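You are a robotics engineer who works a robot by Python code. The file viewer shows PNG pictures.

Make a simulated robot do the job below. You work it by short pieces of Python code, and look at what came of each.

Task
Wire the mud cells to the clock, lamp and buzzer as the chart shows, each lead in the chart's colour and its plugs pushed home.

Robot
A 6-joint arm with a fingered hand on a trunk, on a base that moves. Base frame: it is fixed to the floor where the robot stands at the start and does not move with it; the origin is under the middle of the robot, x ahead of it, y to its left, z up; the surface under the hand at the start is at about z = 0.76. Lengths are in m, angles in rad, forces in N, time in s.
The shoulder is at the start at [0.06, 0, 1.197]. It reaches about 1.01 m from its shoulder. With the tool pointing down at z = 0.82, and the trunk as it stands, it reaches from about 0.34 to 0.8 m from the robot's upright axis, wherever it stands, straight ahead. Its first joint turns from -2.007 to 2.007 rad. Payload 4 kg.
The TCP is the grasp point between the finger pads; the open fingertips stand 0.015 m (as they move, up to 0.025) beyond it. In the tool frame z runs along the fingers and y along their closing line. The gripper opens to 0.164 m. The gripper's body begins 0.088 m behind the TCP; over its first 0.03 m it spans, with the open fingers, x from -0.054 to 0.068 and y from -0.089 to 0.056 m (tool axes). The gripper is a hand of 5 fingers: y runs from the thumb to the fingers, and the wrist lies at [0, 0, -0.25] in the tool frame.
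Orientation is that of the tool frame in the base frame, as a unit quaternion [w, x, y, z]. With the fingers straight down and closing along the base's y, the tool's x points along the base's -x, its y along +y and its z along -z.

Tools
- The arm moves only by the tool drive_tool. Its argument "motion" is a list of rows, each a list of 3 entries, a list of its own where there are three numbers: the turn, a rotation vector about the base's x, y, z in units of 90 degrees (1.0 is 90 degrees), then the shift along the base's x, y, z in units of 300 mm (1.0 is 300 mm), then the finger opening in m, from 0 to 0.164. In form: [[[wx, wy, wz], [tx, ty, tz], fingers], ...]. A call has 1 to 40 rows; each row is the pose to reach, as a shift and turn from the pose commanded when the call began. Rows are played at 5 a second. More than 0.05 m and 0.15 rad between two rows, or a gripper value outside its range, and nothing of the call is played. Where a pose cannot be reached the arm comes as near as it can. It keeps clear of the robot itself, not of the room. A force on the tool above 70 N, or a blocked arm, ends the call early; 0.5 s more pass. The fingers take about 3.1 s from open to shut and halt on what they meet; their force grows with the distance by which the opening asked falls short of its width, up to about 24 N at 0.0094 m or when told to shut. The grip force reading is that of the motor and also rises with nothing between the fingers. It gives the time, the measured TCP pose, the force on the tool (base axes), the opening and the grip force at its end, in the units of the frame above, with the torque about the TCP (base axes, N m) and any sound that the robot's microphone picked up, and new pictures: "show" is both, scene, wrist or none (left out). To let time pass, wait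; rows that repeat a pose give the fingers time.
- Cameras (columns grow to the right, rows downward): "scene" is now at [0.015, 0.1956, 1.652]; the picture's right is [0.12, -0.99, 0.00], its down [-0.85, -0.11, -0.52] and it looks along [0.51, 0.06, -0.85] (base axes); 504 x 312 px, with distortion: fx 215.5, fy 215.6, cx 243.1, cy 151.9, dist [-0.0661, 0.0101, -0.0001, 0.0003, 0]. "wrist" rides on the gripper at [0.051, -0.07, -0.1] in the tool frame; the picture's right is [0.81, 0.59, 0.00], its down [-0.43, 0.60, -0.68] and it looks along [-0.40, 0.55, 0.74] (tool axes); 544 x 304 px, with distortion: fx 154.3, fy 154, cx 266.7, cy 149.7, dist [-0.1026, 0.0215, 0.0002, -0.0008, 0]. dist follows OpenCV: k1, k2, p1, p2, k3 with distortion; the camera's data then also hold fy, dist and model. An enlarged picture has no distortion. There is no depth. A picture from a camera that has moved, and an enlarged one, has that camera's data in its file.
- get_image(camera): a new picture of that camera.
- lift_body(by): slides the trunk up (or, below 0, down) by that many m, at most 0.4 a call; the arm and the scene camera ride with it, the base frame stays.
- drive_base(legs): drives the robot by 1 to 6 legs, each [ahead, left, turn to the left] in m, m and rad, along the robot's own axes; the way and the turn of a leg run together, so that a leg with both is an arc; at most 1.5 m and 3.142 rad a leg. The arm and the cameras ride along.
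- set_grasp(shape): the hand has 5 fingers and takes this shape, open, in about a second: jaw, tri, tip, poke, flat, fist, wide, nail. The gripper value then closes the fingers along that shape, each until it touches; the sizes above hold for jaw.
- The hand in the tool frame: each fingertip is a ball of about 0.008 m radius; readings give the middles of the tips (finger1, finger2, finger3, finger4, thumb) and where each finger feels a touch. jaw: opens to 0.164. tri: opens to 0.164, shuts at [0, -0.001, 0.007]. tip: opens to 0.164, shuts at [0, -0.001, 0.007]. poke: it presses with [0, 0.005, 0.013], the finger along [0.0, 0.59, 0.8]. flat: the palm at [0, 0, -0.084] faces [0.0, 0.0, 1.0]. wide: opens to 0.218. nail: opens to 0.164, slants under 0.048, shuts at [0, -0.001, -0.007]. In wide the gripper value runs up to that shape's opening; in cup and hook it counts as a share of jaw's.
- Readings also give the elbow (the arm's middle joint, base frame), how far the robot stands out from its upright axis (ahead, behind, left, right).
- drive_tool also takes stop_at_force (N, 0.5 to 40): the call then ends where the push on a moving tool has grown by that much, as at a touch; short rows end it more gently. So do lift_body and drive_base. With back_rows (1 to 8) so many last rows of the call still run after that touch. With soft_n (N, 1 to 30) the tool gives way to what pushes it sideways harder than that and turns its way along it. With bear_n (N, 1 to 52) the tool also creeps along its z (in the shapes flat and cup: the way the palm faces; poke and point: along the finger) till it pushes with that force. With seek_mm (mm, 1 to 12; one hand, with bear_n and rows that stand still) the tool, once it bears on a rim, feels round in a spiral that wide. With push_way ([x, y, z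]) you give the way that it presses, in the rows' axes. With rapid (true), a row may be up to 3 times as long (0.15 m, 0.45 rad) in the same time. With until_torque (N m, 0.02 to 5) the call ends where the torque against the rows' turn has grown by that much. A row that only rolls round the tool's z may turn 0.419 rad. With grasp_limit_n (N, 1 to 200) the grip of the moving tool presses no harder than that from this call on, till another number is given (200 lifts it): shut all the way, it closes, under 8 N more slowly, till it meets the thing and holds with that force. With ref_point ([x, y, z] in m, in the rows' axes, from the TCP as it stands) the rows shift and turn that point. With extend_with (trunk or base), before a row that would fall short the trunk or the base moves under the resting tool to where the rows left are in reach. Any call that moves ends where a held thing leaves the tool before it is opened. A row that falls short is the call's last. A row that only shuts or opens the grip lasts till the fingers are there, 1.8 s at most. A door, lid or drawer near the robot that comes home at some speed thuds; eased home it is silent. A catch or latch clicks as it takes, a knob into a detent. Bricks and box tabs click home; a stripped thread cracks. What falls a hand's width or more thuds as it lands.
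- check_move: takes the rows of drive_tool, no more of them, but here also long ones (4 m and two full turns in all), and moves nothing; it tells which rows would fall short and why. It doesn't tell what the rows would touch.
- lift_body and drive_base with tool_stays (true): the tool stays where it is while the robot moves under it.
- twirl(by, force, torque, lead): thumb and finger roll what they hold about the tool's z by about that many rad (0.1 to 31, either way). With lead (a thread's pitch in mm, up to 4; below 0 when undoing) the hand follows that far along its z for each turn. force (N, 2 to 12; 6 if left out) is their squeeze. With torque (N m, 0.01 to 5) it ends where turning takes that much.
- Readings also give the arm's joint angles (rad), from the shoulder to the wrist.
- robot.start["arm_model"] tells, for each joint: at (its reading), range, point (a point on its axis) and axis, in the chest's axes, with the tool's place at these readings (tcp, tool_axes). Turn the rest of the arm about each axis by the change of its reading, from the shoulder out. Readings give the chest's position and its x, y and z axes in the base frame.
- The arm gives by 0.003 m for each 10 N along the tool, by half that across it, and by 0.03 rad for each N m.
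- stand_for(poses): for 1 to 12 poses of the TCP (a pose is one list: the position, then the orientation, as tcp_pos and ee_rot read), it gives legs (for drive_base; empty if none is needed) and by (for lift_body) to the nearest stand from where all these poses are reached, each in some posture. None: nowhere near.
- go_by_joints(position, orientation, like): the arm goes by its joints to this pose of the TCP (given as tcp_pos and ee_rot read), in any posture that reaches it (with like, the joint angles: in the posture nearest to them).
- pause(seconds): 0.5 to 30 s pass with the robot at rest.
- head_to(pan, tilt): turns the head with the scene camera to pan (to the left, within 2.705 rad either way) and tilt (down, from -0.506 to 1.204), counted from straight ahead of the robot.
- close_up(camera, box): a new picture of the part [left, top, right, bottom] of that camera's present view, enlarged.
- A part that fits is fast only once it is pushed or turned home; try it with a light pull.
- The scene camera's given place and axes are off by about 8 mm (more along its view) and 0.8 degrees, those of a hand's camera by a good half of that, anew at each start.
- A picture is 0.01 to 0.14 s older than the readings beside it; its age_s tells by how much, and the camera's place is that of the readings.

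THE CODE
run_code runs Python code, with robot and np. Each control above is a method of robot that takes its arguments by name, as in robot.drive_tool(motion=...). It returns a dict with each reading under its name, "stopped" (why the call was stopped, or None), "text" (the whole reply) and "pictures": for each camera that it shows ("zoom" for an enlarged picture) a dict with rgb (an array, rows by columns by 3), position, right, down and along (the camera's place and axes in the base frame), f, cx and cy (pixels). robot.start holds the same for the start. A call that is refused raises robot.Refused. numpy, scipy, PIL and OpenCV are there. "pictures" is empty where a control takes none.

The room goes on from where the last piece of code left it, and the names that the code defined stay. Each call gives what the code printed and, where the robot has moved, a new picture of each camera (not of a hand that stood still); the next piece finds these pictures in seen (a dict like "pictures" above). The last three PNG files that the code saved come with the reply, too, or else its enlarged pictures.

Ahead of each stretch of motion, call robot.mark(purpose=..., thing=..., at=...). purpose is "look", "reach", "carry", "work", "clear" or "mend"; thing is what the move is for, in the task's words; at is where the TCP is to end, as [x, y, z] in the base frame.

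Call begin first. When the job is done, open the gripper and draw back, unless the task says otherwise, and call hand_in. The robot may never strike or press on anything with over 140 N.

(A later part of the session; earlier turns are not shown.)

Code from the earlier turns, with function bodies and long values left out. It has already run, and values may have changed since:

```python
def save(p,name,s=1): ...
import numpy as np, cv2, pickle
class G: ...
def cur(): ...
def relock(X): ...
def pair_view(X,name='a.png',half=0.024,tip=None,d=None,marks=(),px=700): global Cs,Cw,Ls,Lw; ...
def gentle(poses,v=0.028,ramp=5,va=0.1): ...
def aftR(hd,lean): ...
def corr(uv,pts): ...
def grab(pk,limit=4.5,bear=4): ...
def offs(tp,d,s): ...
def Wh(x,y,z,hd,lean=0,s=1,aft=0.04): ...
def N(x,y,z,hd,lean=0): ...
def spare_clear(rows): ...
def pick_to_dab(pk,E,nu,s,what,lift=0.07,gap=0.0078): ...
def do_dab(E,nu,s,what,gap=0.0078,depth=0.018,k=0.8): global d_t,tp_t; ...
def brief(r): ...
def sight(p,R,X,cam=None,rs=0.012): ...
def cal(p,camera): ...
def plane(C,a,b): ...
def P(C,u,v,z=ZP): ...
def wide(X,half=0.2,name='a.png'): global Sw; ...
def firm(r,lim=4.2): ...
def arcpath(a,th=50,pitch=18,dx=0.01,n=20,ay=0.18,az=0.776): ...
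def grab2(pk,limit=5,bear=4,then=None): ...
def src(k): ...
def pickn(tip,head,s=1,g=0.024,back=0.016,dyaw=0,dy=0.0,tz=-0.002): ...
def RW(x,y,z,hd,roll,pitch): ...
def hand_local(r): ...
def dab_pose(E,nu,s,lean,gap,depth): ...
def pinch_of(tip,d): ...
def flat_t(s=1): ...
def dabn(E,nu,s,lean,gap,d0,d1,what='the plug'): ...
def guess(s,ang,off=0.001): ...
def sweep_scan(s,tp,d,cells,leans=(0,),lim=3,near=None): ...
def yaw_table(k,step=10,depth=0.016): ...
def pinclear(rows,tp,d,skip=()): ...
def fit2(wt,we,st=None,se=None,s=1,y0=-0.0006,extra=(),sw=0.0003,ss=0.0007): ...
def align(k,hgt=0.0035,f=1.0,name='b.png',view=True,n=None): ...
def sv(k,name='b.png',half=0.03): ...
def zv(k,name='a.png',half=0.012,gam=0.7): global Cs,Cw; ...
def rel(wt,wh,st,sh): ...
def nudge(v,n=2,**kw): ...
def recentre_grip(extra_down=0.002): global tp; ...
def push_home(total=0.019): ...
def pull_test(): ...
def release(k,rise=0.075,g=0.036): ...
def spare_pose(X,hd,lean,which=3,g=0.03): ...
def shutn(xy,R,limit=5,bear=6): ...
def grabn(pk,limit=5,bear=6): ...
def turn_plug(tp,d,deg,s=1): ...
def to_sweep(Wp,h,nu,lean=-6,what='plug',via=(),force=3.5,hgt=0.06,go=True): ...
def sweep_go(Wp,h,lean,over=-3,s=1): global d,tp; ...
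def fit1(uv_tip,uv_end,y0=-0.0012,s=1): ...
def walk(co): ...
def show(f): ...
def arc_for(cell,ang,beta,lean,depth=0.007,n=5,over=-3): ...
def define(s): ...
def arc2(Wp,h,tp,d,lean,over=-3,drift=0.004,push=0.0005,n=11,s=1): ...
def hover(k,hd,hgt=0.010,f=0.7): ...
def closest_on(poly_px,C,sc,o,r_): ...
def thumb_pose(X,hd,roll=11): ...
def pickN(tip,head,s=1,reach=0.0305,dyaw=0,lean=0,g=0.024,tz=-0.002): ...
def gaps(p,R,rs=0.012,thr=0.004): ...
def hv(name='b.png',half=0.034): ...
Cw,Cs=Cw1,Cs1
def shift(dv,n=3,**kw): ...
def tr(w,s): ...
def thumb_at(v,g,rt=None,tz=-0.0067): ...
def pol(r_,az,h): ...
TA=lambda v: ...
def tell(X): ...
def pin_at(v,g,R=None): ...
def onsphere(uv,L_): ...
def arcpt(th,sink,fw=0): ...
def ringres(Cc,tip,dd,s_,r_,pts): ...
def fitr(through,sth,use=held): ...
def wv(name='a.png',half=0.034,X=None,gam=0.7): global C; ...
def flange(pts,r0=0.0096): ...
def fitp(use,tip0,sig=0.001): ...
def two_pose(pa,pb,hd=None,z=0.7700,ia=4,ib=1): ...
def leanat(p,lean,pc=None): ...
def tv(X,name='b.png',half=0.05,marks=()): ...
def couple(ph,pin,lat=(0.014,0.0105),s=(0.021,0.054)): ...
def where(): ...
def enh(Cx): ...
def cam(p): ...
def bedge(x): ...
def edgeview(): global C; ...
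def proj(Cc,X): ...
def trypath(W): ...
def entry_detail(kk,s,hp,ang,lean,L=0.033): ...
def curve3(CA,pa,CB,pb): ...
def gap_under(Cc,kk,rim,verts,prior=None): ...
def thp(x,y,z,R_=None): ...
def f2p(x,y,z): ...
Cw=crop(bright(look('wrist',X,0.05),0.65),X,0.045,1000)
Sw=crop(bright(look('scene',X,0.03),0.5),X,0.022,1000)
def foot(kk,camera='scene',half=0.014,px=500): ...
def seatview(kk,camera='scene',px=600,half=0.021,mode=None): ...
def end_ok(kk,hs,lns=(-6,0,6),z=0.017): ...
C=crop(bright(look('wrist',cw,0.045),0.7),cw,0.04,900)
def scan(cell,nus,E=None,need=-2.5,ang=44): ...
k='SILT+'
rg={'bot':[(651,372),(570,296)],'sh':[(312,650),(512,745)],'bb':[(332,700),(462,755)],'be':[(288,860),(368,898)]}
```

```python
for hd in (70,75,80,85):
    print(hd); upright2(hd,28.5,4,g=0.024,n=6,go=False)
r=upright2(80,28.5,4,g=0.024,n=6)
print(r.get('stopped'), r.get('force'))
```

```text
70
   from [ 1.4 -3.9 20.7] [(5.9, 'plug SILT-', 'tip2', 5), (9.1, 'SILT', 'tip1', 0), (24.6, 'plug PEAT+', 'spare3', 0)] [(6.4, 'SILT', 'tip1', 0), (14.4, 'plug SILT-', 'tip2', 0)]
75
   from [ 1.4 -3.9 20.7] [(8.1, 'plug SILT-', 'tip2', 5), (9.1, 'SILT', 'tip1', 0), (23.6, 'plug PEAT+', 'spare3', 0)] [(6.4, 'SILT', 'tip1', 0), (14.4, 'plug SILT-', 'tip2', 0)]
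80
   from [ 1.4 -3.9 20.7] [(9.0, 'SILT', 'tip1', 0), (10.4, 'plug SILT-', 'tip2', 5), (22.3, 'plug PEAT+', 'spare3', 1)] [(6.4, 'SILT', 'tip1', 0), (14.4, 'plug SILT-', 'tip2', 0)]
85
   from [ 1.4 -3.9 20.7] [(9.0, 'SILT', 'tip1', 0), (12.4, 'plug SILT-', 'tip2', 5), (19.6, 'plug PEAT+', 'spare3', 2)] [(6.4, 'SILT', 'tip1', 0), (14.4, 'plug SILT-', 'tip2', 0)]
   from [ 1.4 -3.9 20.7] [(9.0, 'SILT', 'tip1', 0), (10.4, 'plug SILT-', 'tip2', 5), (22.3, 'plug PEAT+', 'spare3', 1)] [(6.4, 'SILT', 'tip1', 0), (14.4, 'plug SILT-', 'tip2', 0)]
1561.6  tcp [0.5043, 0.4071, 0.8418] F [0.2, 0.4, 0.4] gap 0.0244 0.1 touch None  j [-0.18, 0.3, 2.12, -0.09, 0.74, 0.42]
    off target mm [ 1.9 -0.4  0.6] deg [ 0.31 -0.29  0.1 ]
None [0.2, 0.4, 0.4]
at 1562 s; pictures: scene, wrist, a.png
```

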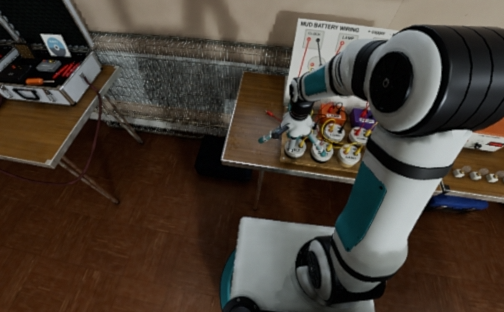

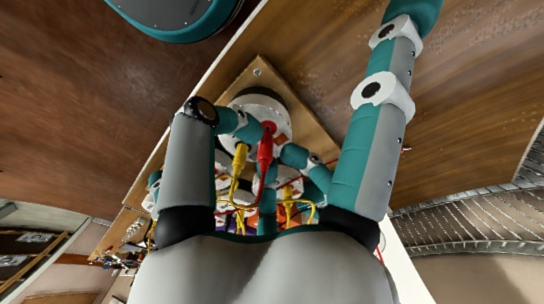

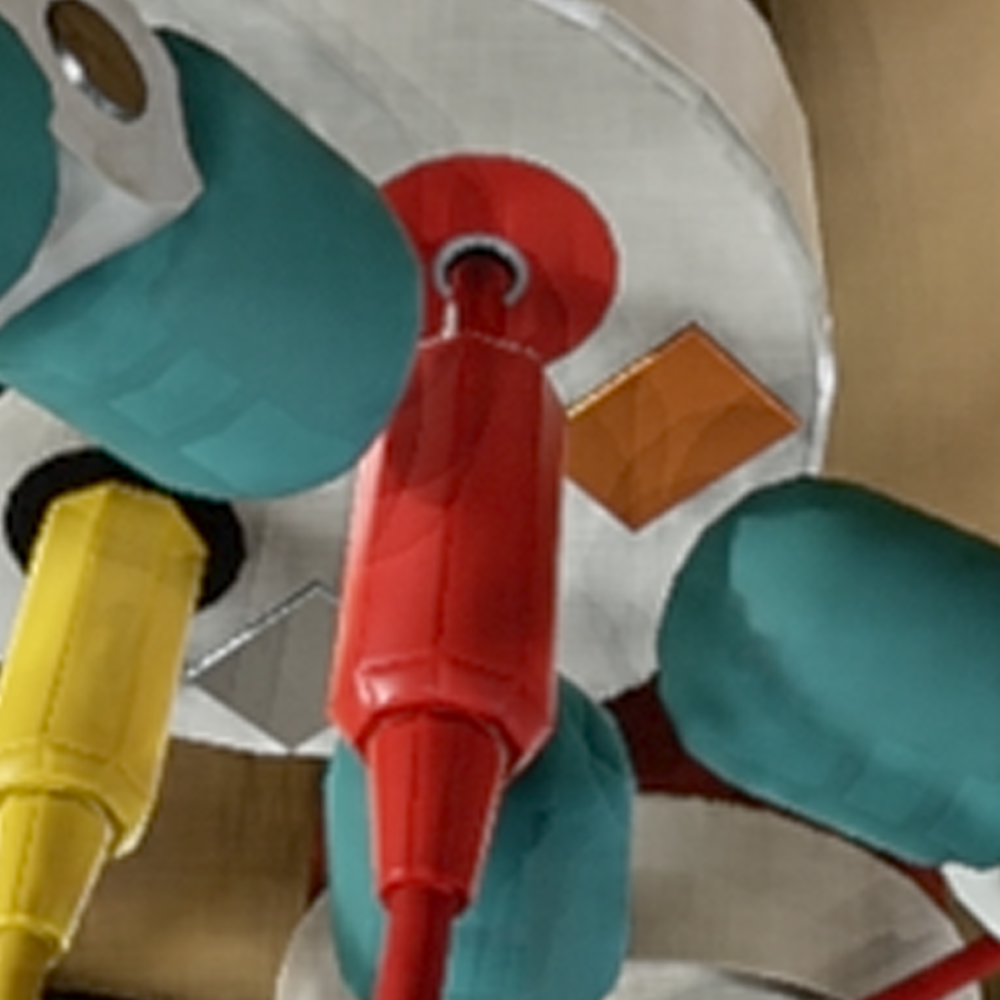

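```python
Hh=flange(C,P(C,481,272,0.821))
rg={'bot':[(566,400)],'sh':[(330,712),(555,728)],'bb':[(368,738),(506,756)],'be':[(380,897),(468,905)]}
pa_,ax=fitH(rg,depth=0.007)
where()
```

```text
flange 85 [-0.56 -2.64 -1.13] rms 0.12
depth 3.8 lean 2.8 toward -57.0 axis [ 0.026 -0.04   0.999] rms 0.67
axis at the tips (tool) [-0.9 -2.1 -7.8] reach 33.6
at 1562 s; pictures: b.png
```

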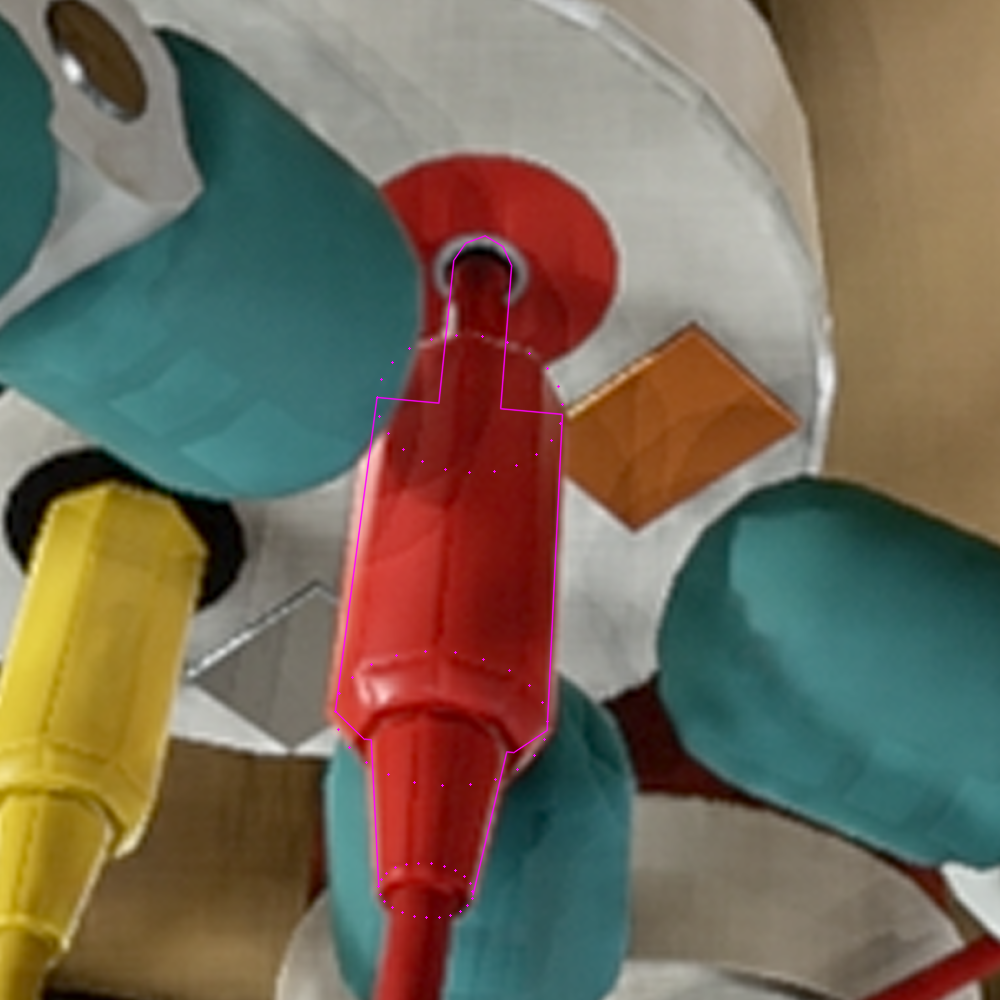

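```python
pa_,ax=fitH(rg,rim=[(382,185),(440,157),(510,157),(560,176),(592,200),(620,262),(600,325),(552,360)],depth=0.007)
q,s_=where()
if np.linalg.norm(q[:2])<0.006:
    r=finish2(0)
```

```text
hole [-1.1 -1.9 -0. ] [ 0.   0.  -0.1 -0.1  0.   0.1  0.  -0.1]
depth 4.0 lean 2.2 toward -58.0 axis [ 0.02  -0.032  0.999] rms 0.65
axis at the tips (tool) [-0.1 -3.1 -7.8] reach 32.6
axis at the tips (tool) [-0.1 -3.1 -7.8] reach 32.6
1563.8  tcp [0.5028, 0.409, 0.8411] F [-0.3, 0.6, 0.0] gap 0.0063 5.1 touch [None, [0.0032, 0.0047, -0.0071], [-0.0043, 0.0056, -0.0069], None, [-0.0004, -0.0073, -0.0066]]  j [-0.18, 0.3, 2.13, -0.09, 0.74, 0.42]
    off target mm [ 2.5  1.3 -0.1] deg [ 0.33 -0.12  0.35]
   to the axis [-0.6  1.   0. ]
1565.2  tcp [0.5024, 0.4096, 0.8395] F [0.9, 0.1, 3.3] gap 0.0071 7.7 touch [None, [0.0028, 0.0047, -0.0068], [-0.0044, 0.0052, -0.0068], None, [-0.0006, -0.0067, -0.0069]]  j [-0.18, 0.3, 2.13, -0.09, 0.73, 0.42]
    off target mm [2.6 0.9 1.3] deg [ 0.32 -0.28  0.35]
    True [[0.0067, 0.0087, -0.008], [-0.0069, 0.0097, -0.0074], [-0.0004, -0.012, -0.0077]]
1567.3  tcp [0.5022, 0.4097, 0.8286] F [-1.4, 0.0, 16.6] gap 0.0072 20.3 touch [None, [0.0037, 0.0051, -0.0043], [-0.0041, 0.0062, -0.0067], None, [-0.0008, -0.0057, -0.003]] HEARD snap j [-0.18, 0.32, 2.13, -0.09, 0.7, 0.43]
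    off target mm [2.4 1.  7.2] deg [ 0.3  -0.45  0.27]
   tips over the socket [-3.4 15.2 16.1  8.4 15.5] None
   heard snap
at 1567 s; pictures: scene, wrist, b.png, a.png
```

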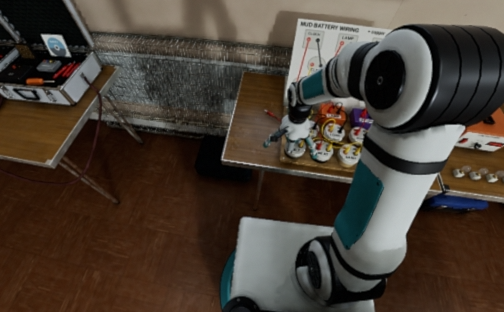

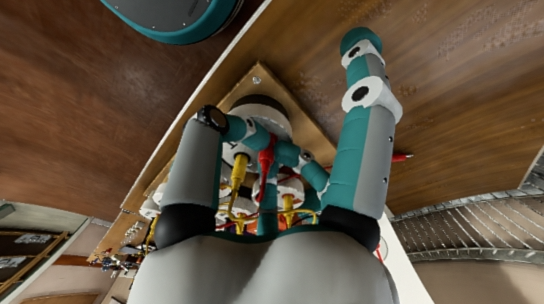

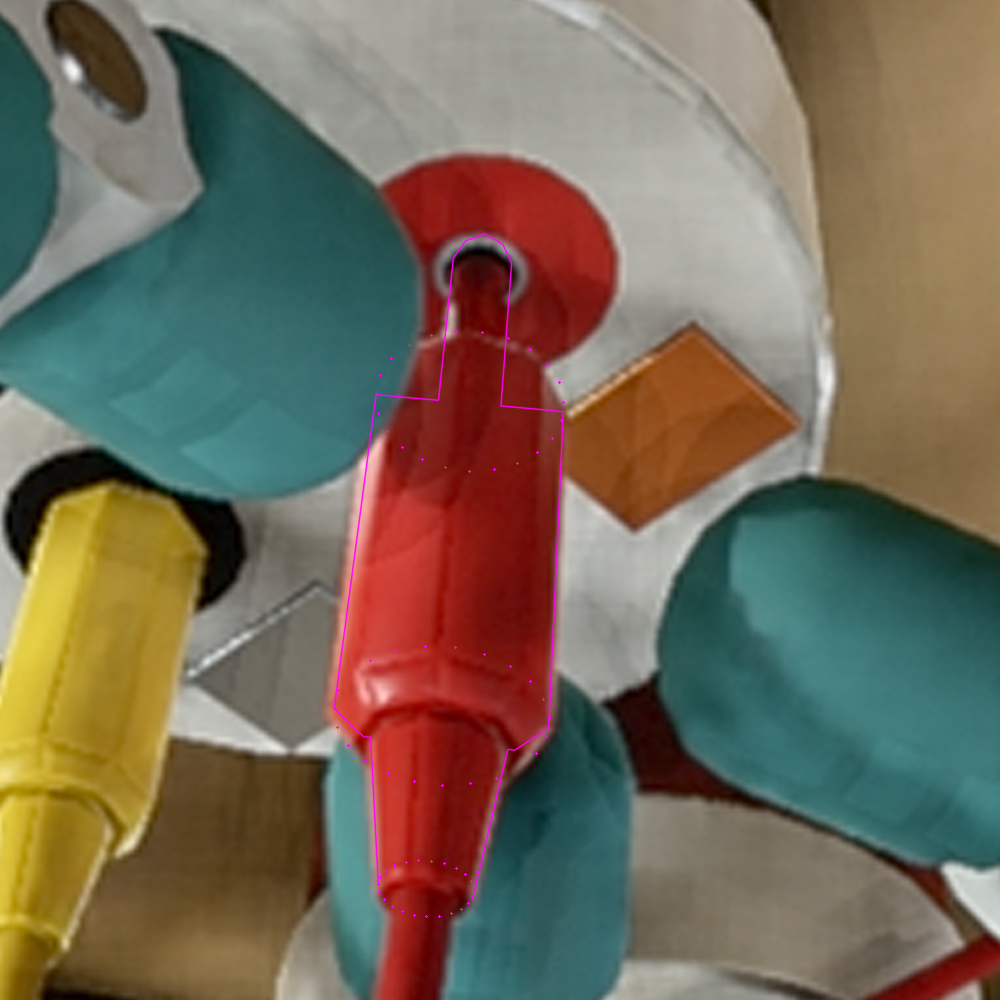

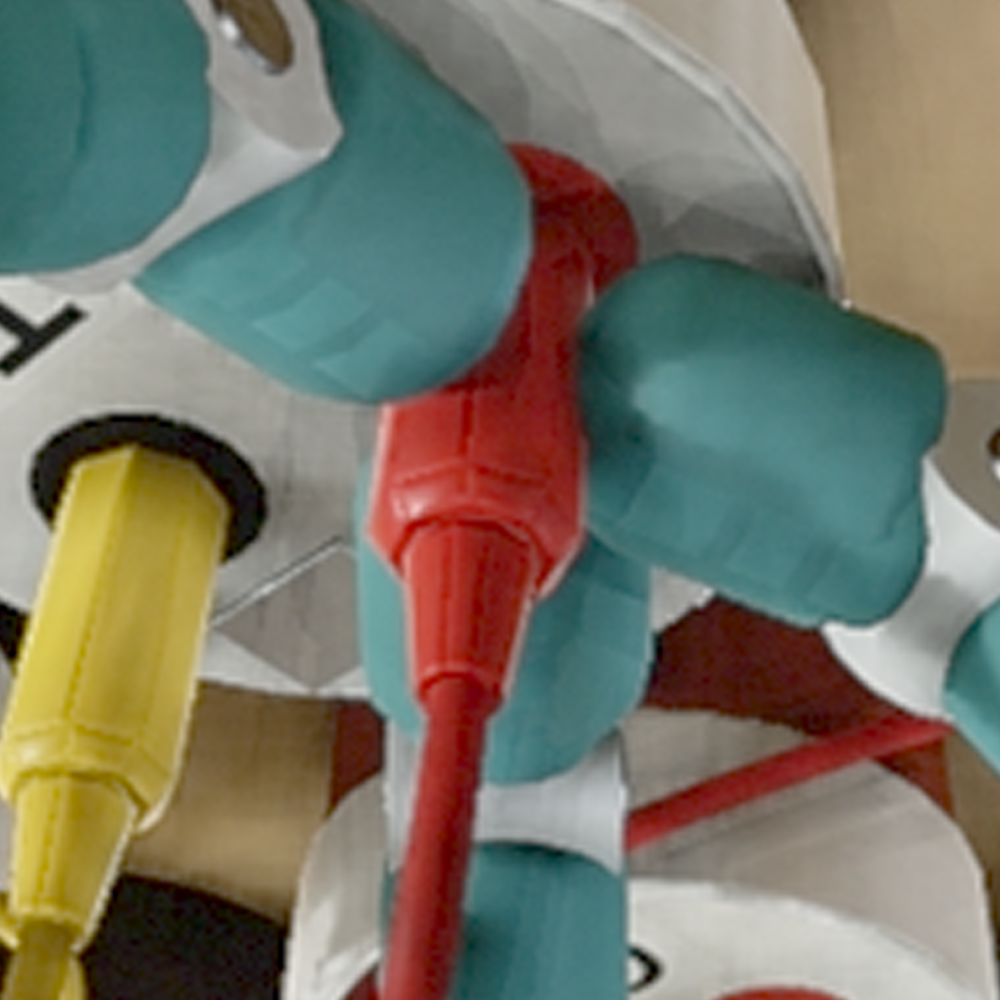

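```python
z_home=cur()[0][2]
pull3(want=0.8,first=0.5)
r=reseat(cur()[0][2]-z_home)
big(0.5)
print(G.p)
```

```text
pull (up, Fz, rose) [(8.3, 0.4, -1.8), (9.3, -0.0, 0.0), (10.3, 0.6, 0.1), (11.3, -0.6, 0.5), (12.3, -1.0, -0.1)] None
   reseat [-0.95, 0.44, 17.74] None
[0.5019 0.4096 0.8283]
at 1572 s; pictures: scene, wrist, a.png
```

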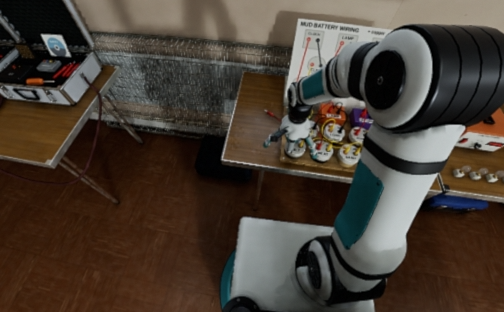

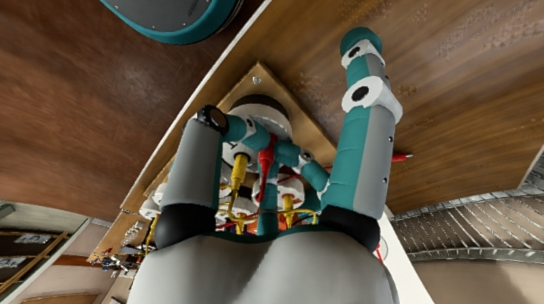

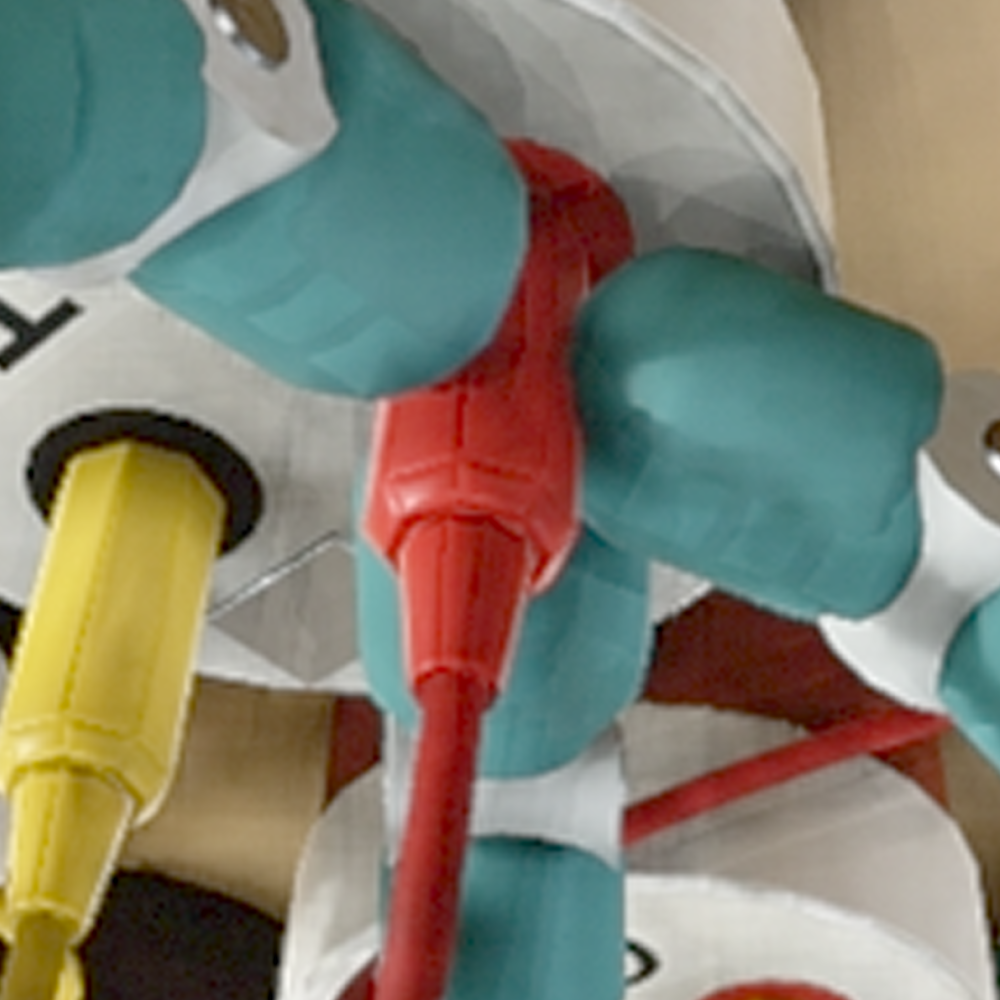

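```python
for f in ['wide','wv','approach','take','fitR','fitL','to_rim','dab_now','to_hole2','pose_scan']:
    try:
        show(globals()[f])
    except Exception as ex:
        print(f,'ERR',ex)
wide(np.array([0.68,0.53,0.77]),0.12,'a.png')
im=robot.get_image(camera='wrist')['pictures']['wrist']
z=robot.close_up(camera='wrist',box=[200,90,440,290])['pictures']['zoom']
save(z['rgb'],'b.png')
```

```text
def wide (X, half=0.2, name='a.png') : X=np.array(X,float); Sw=crop(bright(look('scene',X,half),0.8),X,half,1000); save(Sw['rgb'],name); return

def wv (name='a.png', half=0.034, X=None, gam=0.7) : d_=globals()['d']; t_=globals()['tp']; if_not_none X>L90; X=tow((t_-(d_*0.022))); L90: Lw=bright(look('wrist',X,(half*1.1)),gam); C=crop(Lw,X,half,900); save(np.hstack([C['rgb'],outline(C,tow(t_),G.R.apply(d_))]),name); return

def approach (tip, head, via, what, s=1, reach=0.0295, g=0.026, h=0.016, dyaw=0, vl=0.03, va=0.13, need=3) : G.s=s; pk=pickN(np.array(tip,float),head,s=s,reach=reach,dyaw=dyaw,g=g,tz=G.tz); L162: for []; U=it; p_=U0; h_=U1; append (np.array(p_,float),downR(h_),g); >L162; L252: h_=via; p_=[cur()]; W=((?+?)+[up(pk,0.075),up(pk,0.04),up(pk,h)]); pp=resample(smooth(W),vl=vl,va=va); G.spare='out'; j=joints(pp); w=worst(pp,rs=0.021); print(len(pp),j['err'],j['step'],j['j6'],j['j7'],w,'| at the pick:',gaps(pk[0],pk[1],rs=0.021,thr=0.008).replace('table/','t/')); if_true (j['err'](>)0.002)>L660; if_true (w[0][0](<)need)>L660; if_false (max(j['step'])(>)0.4)>L684; L660: print('NOT MOVED'); return; L684: L736: for []; v=it; append float(v); >L736; L768: v=pk[0]; ?(purpose=robot.mark,thing='reach',at=what); r=play(pp); tv(np.r_[((np.array(tip)-(hvec(head)*0.028))[:2],0.767)],half=0.045); return r; h_=?; p_=?

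def take (wt, we, st=None, se=None, reach=0.0295, dyaw=0, lean=0) : U=lying(wt,we,st,se); Tt=U0; Th=U1; pk=pickN(Tt,Th,s=G.s,reach=reach,dyaw=dyaw,g=G.cg,tz=G.tz); if_false lean>L176; pk=leanat(pk,lean); L176: print('   shift',((pk[0]-G.p)*1000).round(1),'turn',round(((((headof(pk[1])-headof(G.R))+180)%360)-180),1)); good=grab4(pk,limit=5,bear=4.5); d=np.array([float(G.s),0,0]); tp=np.array([(G.s*(reach+0.001)),-0.0014,-0.005]); return good

def fitR (rings, pts=(), touch=None, sd=0.0006, verbose=True) : d0=d.copy(); e1=unit(np.cross(d0,(0, 1, 0))); e2=np.cross(d0,e1); if_not_none touch>L310; L186: for []; i=it; if_true G.r.get('touch')>L278; G.r.get('touch'); L278: if_not_none ([None]*5)[i]>L292; >L186; L292: append i; >L186; L300: i=(1, 2, 4); touch=?; L310: O=[]; L318: for pts; p_=it; if_false (len(p_)(>)2)>L418; >L454; L418: L454: U=ray(*[C]+p_[1],**); o=U0; r_=U1; if_false (len(p_)(>)2)>L632; >L634; L632: L634: totool(o)((G.R.inv().apply(r_),p_[0],0.0009,0.0003)); >L318; L650: O.append; MAKE_FUNCTION; SET_FUNCTION_ATTRIBUTE; f=<code>; x=np.zeros(5); L742: for range(15); it=it; r0=np.array(f(x)); L866: for []; i=it; append ((np.array(f((x+(0.3*np.eye(5)[i]))))-np.array(f((x-(0.3*np.eye(5)[i])))))/0.6); >L866; L1104: i=range(5); J_=~(np.array).T; st=-np.linalg.solve(((J_.T@J_)+(0.02*np.eye(5))),(J_.T@r0)); x=(x+(st*min(1,(3/max(1e-09,np.abs(st).max()))))); if_true (np.abs(st).max()(<)0.02)>L1520; >L742; L1520: (O,d0,e1,e2,rings,sd,touch); >L1528; L1524: ray(Cs,(p_[1][0]-700),p_[1][1]); L1528: a=((x[:3]*0.001)+tp); dd=unit(((d0+((e1*x[3])*0.03))+((e2*x[4])*0.03))); q=pinch_of(a,dd); if_false verbose>L2552; L2386: for []; t=it; append np.linalg.norm(np.cross((t-a),dd)).round(4); >L2386; L2534: t=G.tips[(1, 2, 4)]; ~(print,'tip',a.round(4),'down',np.degrees(np.arctan2(dd[2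],(G.s*dd[0]))).round(1),'side',np.degrees(np.arcsin(dd[1])).round(1),'pinch',q.round(4),'reach',np.linalg.norm((a-q)).round(4),'offs',offs(a,dd,G.s),'rms',np.sqrt(np.mean(np.square(f(x)))).round(2),'tips'); L2552: return (a,dd); i=?

def fitL (rg, tip_px, end_px, se=None, th0=30, hd0=55, zt=0.7617, sz=0.001) : append zt; T0=P(*[C]+tip_px,**); MAKE_FUNCTION; SET_FUNCTION_ATTRIBUTE; f=<code>; x=np.zeros(5); L148: for range(25); it=it; r0=f(x)[0]; L240: for []; i=it; append ((f((x+(0.3*np.eye(5)[i])))[0]-f((x-(0.3*np.eye(5)[i])))[0])/0.6); >L240; L412: i=range(5); J_=~(np.array).T; st=-np.linalg.solve(((J_.T@J_)+(0.02*np.eye(5))),(J_.T@r0)); x=(x+(st*min(1,(4/max(1e-09,np.abs(st).max()))))); >L148; L750: (T0,end_px,hd0,rg,se,sz,th0,tip_px,zt); U=f(x); r0=U0; Tw=U1; Dw=U2; print(Tw,'slant',round((th0+(2*x[3])),1),'head',round((hd0+(2*x[4])),1),r0.round(1)); im=outline(C,Tw,Dw); o=outline(Cs,Tw,Dw); b=np.zeros((900, 700, 3),np.uint8); STORE_SLICE; save(np.hstack([im,b]),'b.png'); return (Tw,Dw); None; i=700

def to_rim (cell, nu, via, what, lean=20, dH=10, A=0.0215, ang=45, vl=0.026, E=None) : G.dab=dict(cell=cell,nu=nu,lean=lean,dH=dH,ang=ang); DP=dab3(cell,nu,lean,ang=ang,A=A,dH=dH,E=E); pre=up(DP[0],0.004); a=cur(); L160: for []; U=it; p_=U0; h_=U1; l_=U2; append (np.array(p_,float),leanR(h_,G.s,l_),0.0); >L160; L284: l_=via; h_=[a,up(a,0.02)]; p_=?; W=((?+?)+[up(pre,0.022),pre]); pp=resample(smooth(W),vl=vl,va=0.11); G.spare='now'; j=joints((pp+DP)); w=worst(pp[1:],rs=0.012); pc=pinclear(pp[1:],tp,d); print(len(pp),j['err'],j['step'],j['j6'],j['j7'],w,pc,'| dab:',gaps(*DP[-1][:2],**)); if_true (j['err'](>)0.002)>L696; if_true (w[0][0](<)1)>L696; if_true (pc[0](<)3)>L696; if_false (max(j['step'])(>)0.4)>L720; L696: print('NOT MOVED'); return; L720: L780: for []; v=it; append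 float(v); >L780; L812: v=pre[0]; ?(purpose=robot.mark,thing='carry',at=(what+' to a rim to tilt it')); r=play(pp,grasp_limit_n=4.5); rimview(); return r; l_=?; h_=?; p_=?

def dab_now (A=0.0205, inward=0.0, ang=None, limit=4.0, dz=0.0) : D=G.dab; nu=D['nu']; E=(((rim_edge(D['cell'],nu)+G.ow)-(inward*hvec(nu)))+(UP*dz)); if_true ang>L208; ang; L208: DP=dab3(D['cell'],nu,D['lean'],ang=D['ang'],A=A,dH=D['dH'],E=E); G.spare='in'; print('   ',gaps(*DP[-1][:2],**)); G.spare='now'; L388: for []; v=it; append float(v); >L388; L420: v=DP[-1][0]; ?(purpose=robot.mark,thing='work',at=('tilt the plug on the rim of '+D['cell'])); r=play(cmd(DP,rot=True),stop_at_force=6,grasp_limit_n=limit); X=tow(np.array((0, 0, -0.006))); C=crop(bright(look('wrist',X,0.05),0.7),X,0.045,900); save(C['rgb'],'b.png'); return r; v=?

def to_hole2 (head, lean, via, what, h=0.005, out=0.004, rise=0.05, last=((0, 0, 0.008),), go=True, vl=0.022, need=0.5) : a=cur(); pre=hole_pose(k,head,lean,h); nu=G.dab['nu']; if_false rise>L262; >L264; L262: L264: W=([(((a[0]+(hvec(nu)*out))+(UP*0.004)),a[1],0.0),(((a[0]+(hvec(nu)*(out+0.002)))+(UP*rise)),a[1],0.0)]+[]); L288: for []; U=it; p_=U0; h_=U1; l_=U2; append (np.array(p_,float),leanR(h_,G.s,l_),0.0); >L288; L414: l_=via; h_=W; p_=[a]; L440: for []; o_=it; append ((pre[0]+np.array(o_,float)),pre[1],0.0); >L440; L526: o_=last; W=(?+=((?+?)+[pre])); pp=resample(smooth(W),vl=vl,va=0.11); G.spare='now'; j=joints(pp); w=worst(pp[3:],rs=0.012); pc=pinclear(pp[3:-3],tp,d); BUILD_CONST_KEY_MAP; j['err'](j['step'],j['j6'],j['j7'],w,pc,'| end:',gaps,pre[:2],0.012(*0.004,**('rs', 'thr')),pre[0].round(4)); if_false go>L964; if_true (j['err'](>)0.002)>L964; if_true (w[0][0](<)need)>L964; if_true (pc[0](<)3)>L964; if_false (max(j['step'])(>)0.4)>L988; L964: print('NOT MOVED');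 return; L988: L1040: for []; v=it; append float(v); >L1040; L1072: v=pre[0]; len(pp)(purpose=robot.mark,thing='carry',at=what); r=play((pp+[pp[-1]]),grasp_limit_n=4.5); zv(k,'a.png'); wv('b.png'); return r; print; l_=?; h_=?; p_=?

def pose_scan (lns, hds) : G.spare='now'; L28: for lns; ln=it; o=[]; L44: for hds; hd=it; p=hole_pose(k,hd,ln,h=-0.002); w=p[1].apply(d); u=unit((w*(1, 1, 0))); th=np.arcsin(-w[2]); p2=(((p[0]+((u*0.031)*np.cos(th)))+(UP*((0.031*(1-np.sin(th)))-0.004))),p[1],0); c=handclear([p],0.012); c2=handclear([p2],0.012); o.append(('%d(h%d): %.0f %s/%s, up %.0f %s/%s, see %d'%(hd,headof(p[1]),c[0],c[1].replace('plug ','p'),c[2],c2[0],c2[1].replace('plug ','p'),c2[2],sight((p[0]+(UP*0.006)),p[1],(SOCK[k]+(UP*0.003)))[0]))); >L44; L706: print('lean',ln,('slant %.0f'%np.degrees(th)),' | '.join(o)); >L28; L818: return
at 1572 s; pictures: a.png, b.png
```

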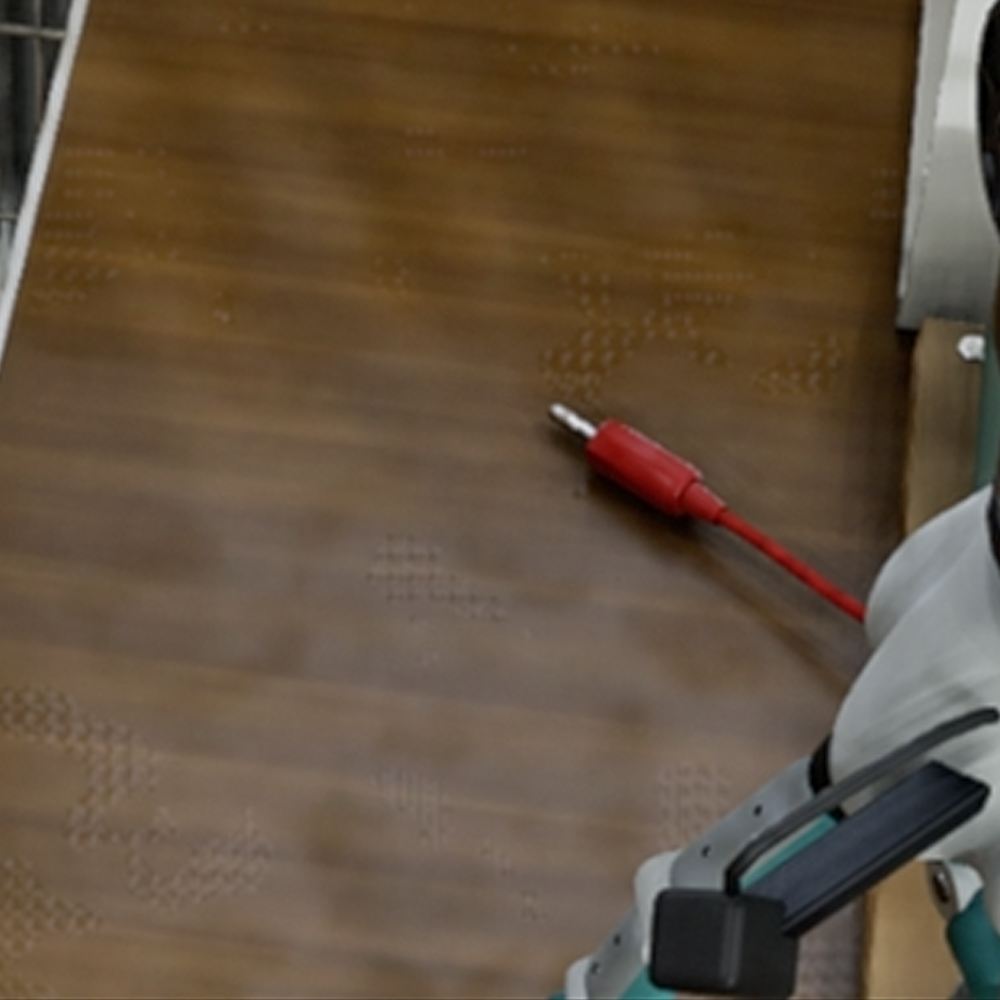

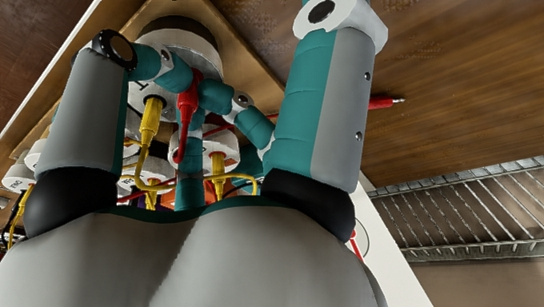

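```python
T=P(Sw,552,408,0.7655); E=P(Sw,722,515,0.768)
print(T,E,np.linalg.norm(T-E),np.degrees(np.arctan2(*(T-E)[1::-1])))
r=leave([(0,0.001,0.03),(0,0.004,0.07),(0.005,0.012,0.12,72)],g=0.028)
print(r.get('stopped'))
wide(np.array([0.60,0.46,0.80]),0.16,'a.png')
z=robot.close_up(camera='wrist',box=[180,60,440,260])['pictures']['zoom']
save(z['rgb'],'b.png')
```

```text
[0.7154 0.5196 0.7655] [0.684  0.4767 0.768 ] 0.0532019999882195 53.80040237047871
    [(9.6, 'plug SILT-', 'tip2', 0), (32.0, 'SILT', 'tip1', 0), (34.3, 'plug PEAT+', 'spare3', 0)]
1578.8  tcp [0.5063, 0.4215, 0.9494] F [0.5, -0.5, -0.6] gap 0.0275 0.0 touch None  j [-0.17, 0.11, 2.05, 0.0, 0.98, 0.48]
    off target mm [1.5 0.8 1. ] deg [ 0.07 -0.09  0.27]
None
at 1579 s; pictures: scene, wrist, a.png, b.png
```

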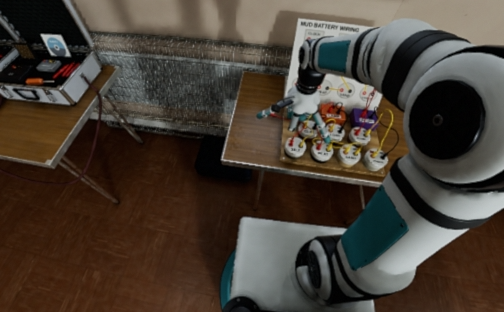

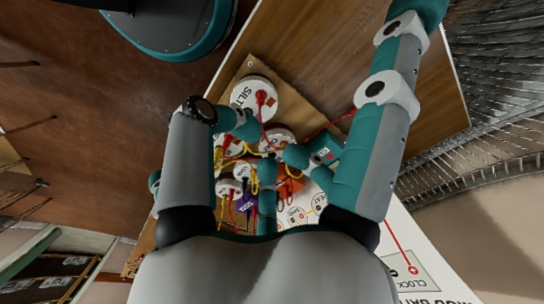

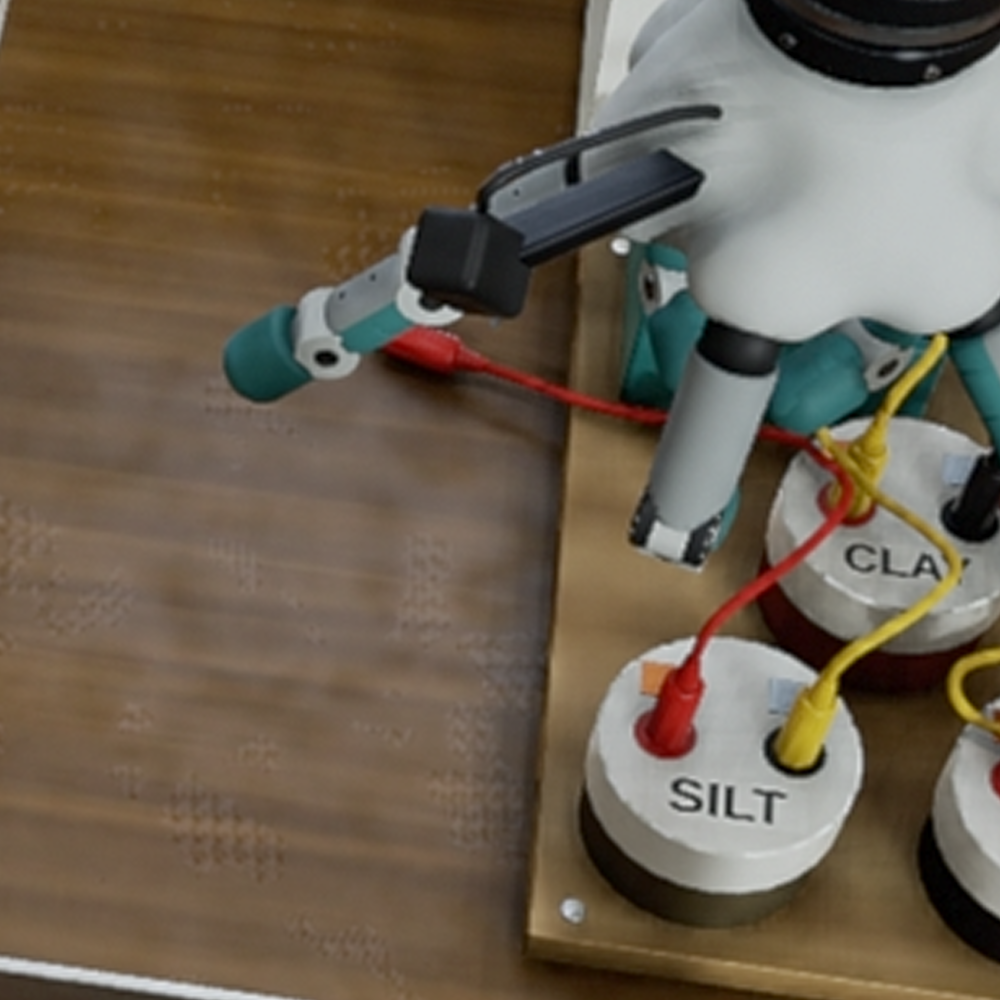

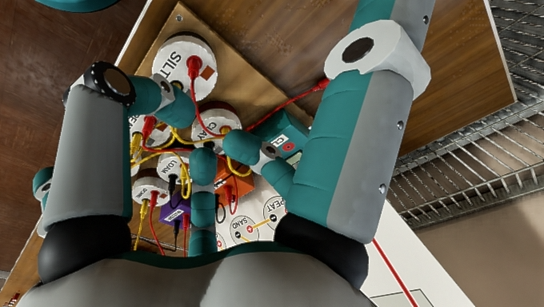

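```python
seatview('SILT+')
wide(np.array([0.69,0.49,0.77]),0.06,'b.png')
for f in ['tv','lying','pickN','grab4','dab3','rim_edge','hole_pose','gaps']:
    show(globals()[f])
```

```text
def tv (X, name='b.png', half=0.05, marks=()) : L134: for []; t=it; append np.r_[(t[:2],0.7664)]; >L134; L192: t=tow(G.tips)[(1, 2, 4)]; ?(pair_view,np.array(X,float),half=name,marks=(half+list(marks))); return; t=?

def lying (wt, we, st=None, se=None, z=0.7664) : o={}; if_false wt>L62; append z; o['wt']=P(*[Cw]+wt,**); L62: if_false we>L118; append z; o['we']=P(*[Cw]+we,**); L118: if_false st>L192; o['st']=P(Cs,(st[0]-700),st[1],z); L192: if_false se>L266; o['se']=P(Cs,(se[0]-700),se[1],z); L266: L320: for {}; U=it; k_=U0; v=U1; MAP_ADD; >L320; L396: v.round(4).tolist(); v=k_; k_=~; print(o.items()); t=o.get('wt',o.get('st')); e=o.get('we',o.get('se')); if_false wt>L608; if_true we>L608; e=((o['se']+o['wt'])-o['st']); L608: if_false we>L670; if_true wt>L670; t=((o['st']+o['we'])-o['se']); L670: u=unit((t-e)); hd=float(np.degrees(np.arctan2(u[1],u[0]))); tip=(((t+e)/2)+((u*LPL)/2)); print('tip',tip.round(4),'head',round(hd,1),'length',np.linalg.norm((t-e)).round(4)); return (tip,hd); v=?; k_=?

def pickN (tip, head, s=1, reach=0.0305, dyaw=0, lean=0, g=0.024, tz=-0.002) : R=leanR((head+dyaw),s,lean); c=(tip-(hvec(head)*reach)); c[2]=0.769; return ((c-R.apply([0,-0.0012,tz])),R,g)

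def grab4 (pk, limit=4.5, bear=6) : b=cmd([pk],rot=True)[0]; L44: for []; h_=it; if_true (h_(<)((G.cpos[2]-b[0][2])-0.002))>L122; >L44; L122: append up(b,h_); >L44; L148: h_=(0.022, 0.014, 0.008); rows=(?+[up(b,0.004),up(b,0.002)]); a=cur(); ang=(rows[0][1]*a[1].inv()).magnitude(); if_false (ang(>)0.1)>L690; n=int(np.ceil((ang/0.1))); sl=Slerp([0,1],Rot.concatenate([a[1],rows[0][1]])); L544: for []; u=it; append ((a[0]+((rows[0][0]-a[0])*np.array([u,u,(u*u)]))),sl(u),rows[0][2]); >L544; L674: u=np.linspace(0,1,(n+1))[1:-1]; rows=(?+rows); L690: r=play(rows,quiet=True); if_false r.get('touch')>L856; print('   touch on the way down',r['touch'],tow(G.tips[(1, 2, 4)])[(slice(None,None),2)]); L856: if_false r.get('touch')>L1012; if_false (tow(G.tips[(1, 2, 4)])[(slice(None,None),2)].max()(>)0.7735)>L1012; return False; L1012: L1034: for range(2); i=it; G.cpos=np.r_[(b[0][:2],G.p[2])]; if_false (i(==)0)>L1244; >L1246; L1244: L1246: r=[(G.cpos,b[1],G.cg)]((4*2),bear_n=bear,quiet=True); tz=tow(G.tips[(1, 2, 4)])[(slice(None,None),2)]; print('   pressed',tz,r.get('mean force'),r.get('touch')); if_true (r['force'][2](>)(bear*0.7))>L1454; >L1034; L1454: play; >L1462; L1458: L1462: return shutn(b[0][:2],b[1],limit,bear); h_=?

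def dab3 (cell, nu, lean, ang=45, A=0.0205, r_=0.0048, dH=10, n=9, E=None, a0=0) : s=G.s; if_not_none E>L62; E=rim_edge(cell,nu); L62: E=((E-(hvec(nu)*0.0008))-(UP*0.0023)); H=(nu+(dH*s)); R=leanR(H,s,lean); pc=np.array([0,-0.001,G.tz]); out=[]; L330: for np.radians(np.linspace(((a0+lean)-7),(ang+lean),n)); th=it; c=((E+(hvec(H)*((A*np.cos(th))+(r_*np.sin(th)))))-(UP*((A*np.sin(th))-(r_*np.cos(th))))); out.append(((c-R.apply(pc)),R,0.0)); >L330; L658: return out

def rim_edge (cell, nu) : return (mid(cell)+(hvec(nu)*0.0392))

def hole_pose (k, head, lean, h=0.005, back=0.0) : R=leanR(head,G.s,lean); w=R.apply(d); hw=np.degrees(np.arctan2(w[1],w[0])); R=(Rot.from_rotvec((UP*np.radians(((((head-hw)+180)%360)-180))))*R); return (((((SOCK[k]+G.ow)+(UP*h))-(hvec(head)*back))-R.apply(tp)),R,0.0)

def gaps (p, R, rs=0.012, thr=0.004) : U=hand_spheres(p,R,rs); C=U0; Rr=U1; L=U2; D=sdf_all(C); best={}; L90: for D.items(); U=it; kk=U0; dd=U1; dd=(dd-Rr); L160: for np.where((dd<thr))[0]; i=it; key=(kk,L[i]); best[key]=min(best.get(key,9),dd[i]); >L160; L246: >L90; L254: MAKE_FUNCTION; return <code>(best.items()())
at 1579 s; pictures: b.png
```

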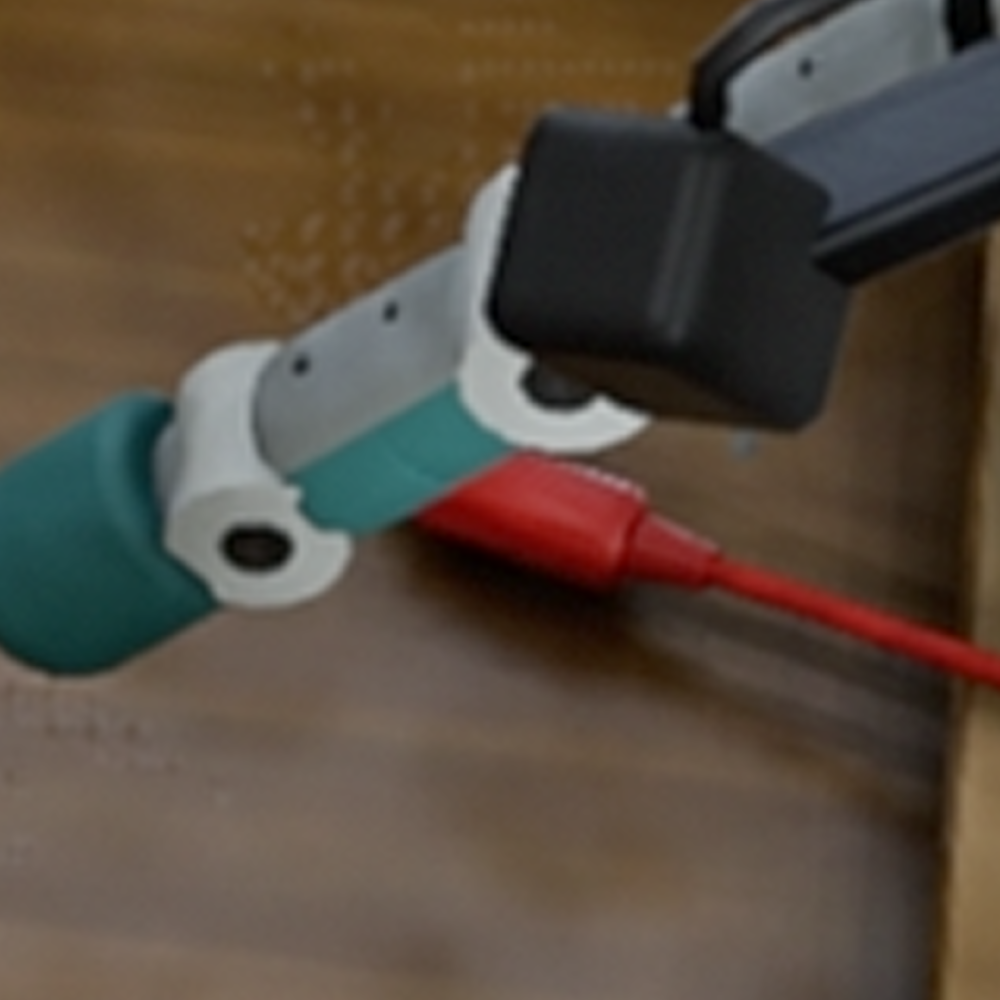

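```python
Sp=Sw
for z_ in (0.768,0.775,0.782):
    print(z_,P(Sp,718,570,z_),P(Sp,425,480,0.767))
pair_view(np.array([0.56,0.40,0.86]),half=0.075,name='a.png')
Cw1,Cs1=Cw,Cs
pair_view(np.array([0.68,0.475,0.775]),half=0.05,name='b.png')
save(seatview('SILT+'),'c.png')
```

```text
0.768 [0.6841 0.4634 0.768 ] [0.6947 0.499  0.767 ]
0.775 [0.6779 0.4641 0.775 ] [0.6947 0.499  0.767 ]
0.782 [0.6716 0.4648 0.782 ] [0.6947 0.499  0.767 ]
at 1579 s; pictures: a.png, b.png, c.png
```

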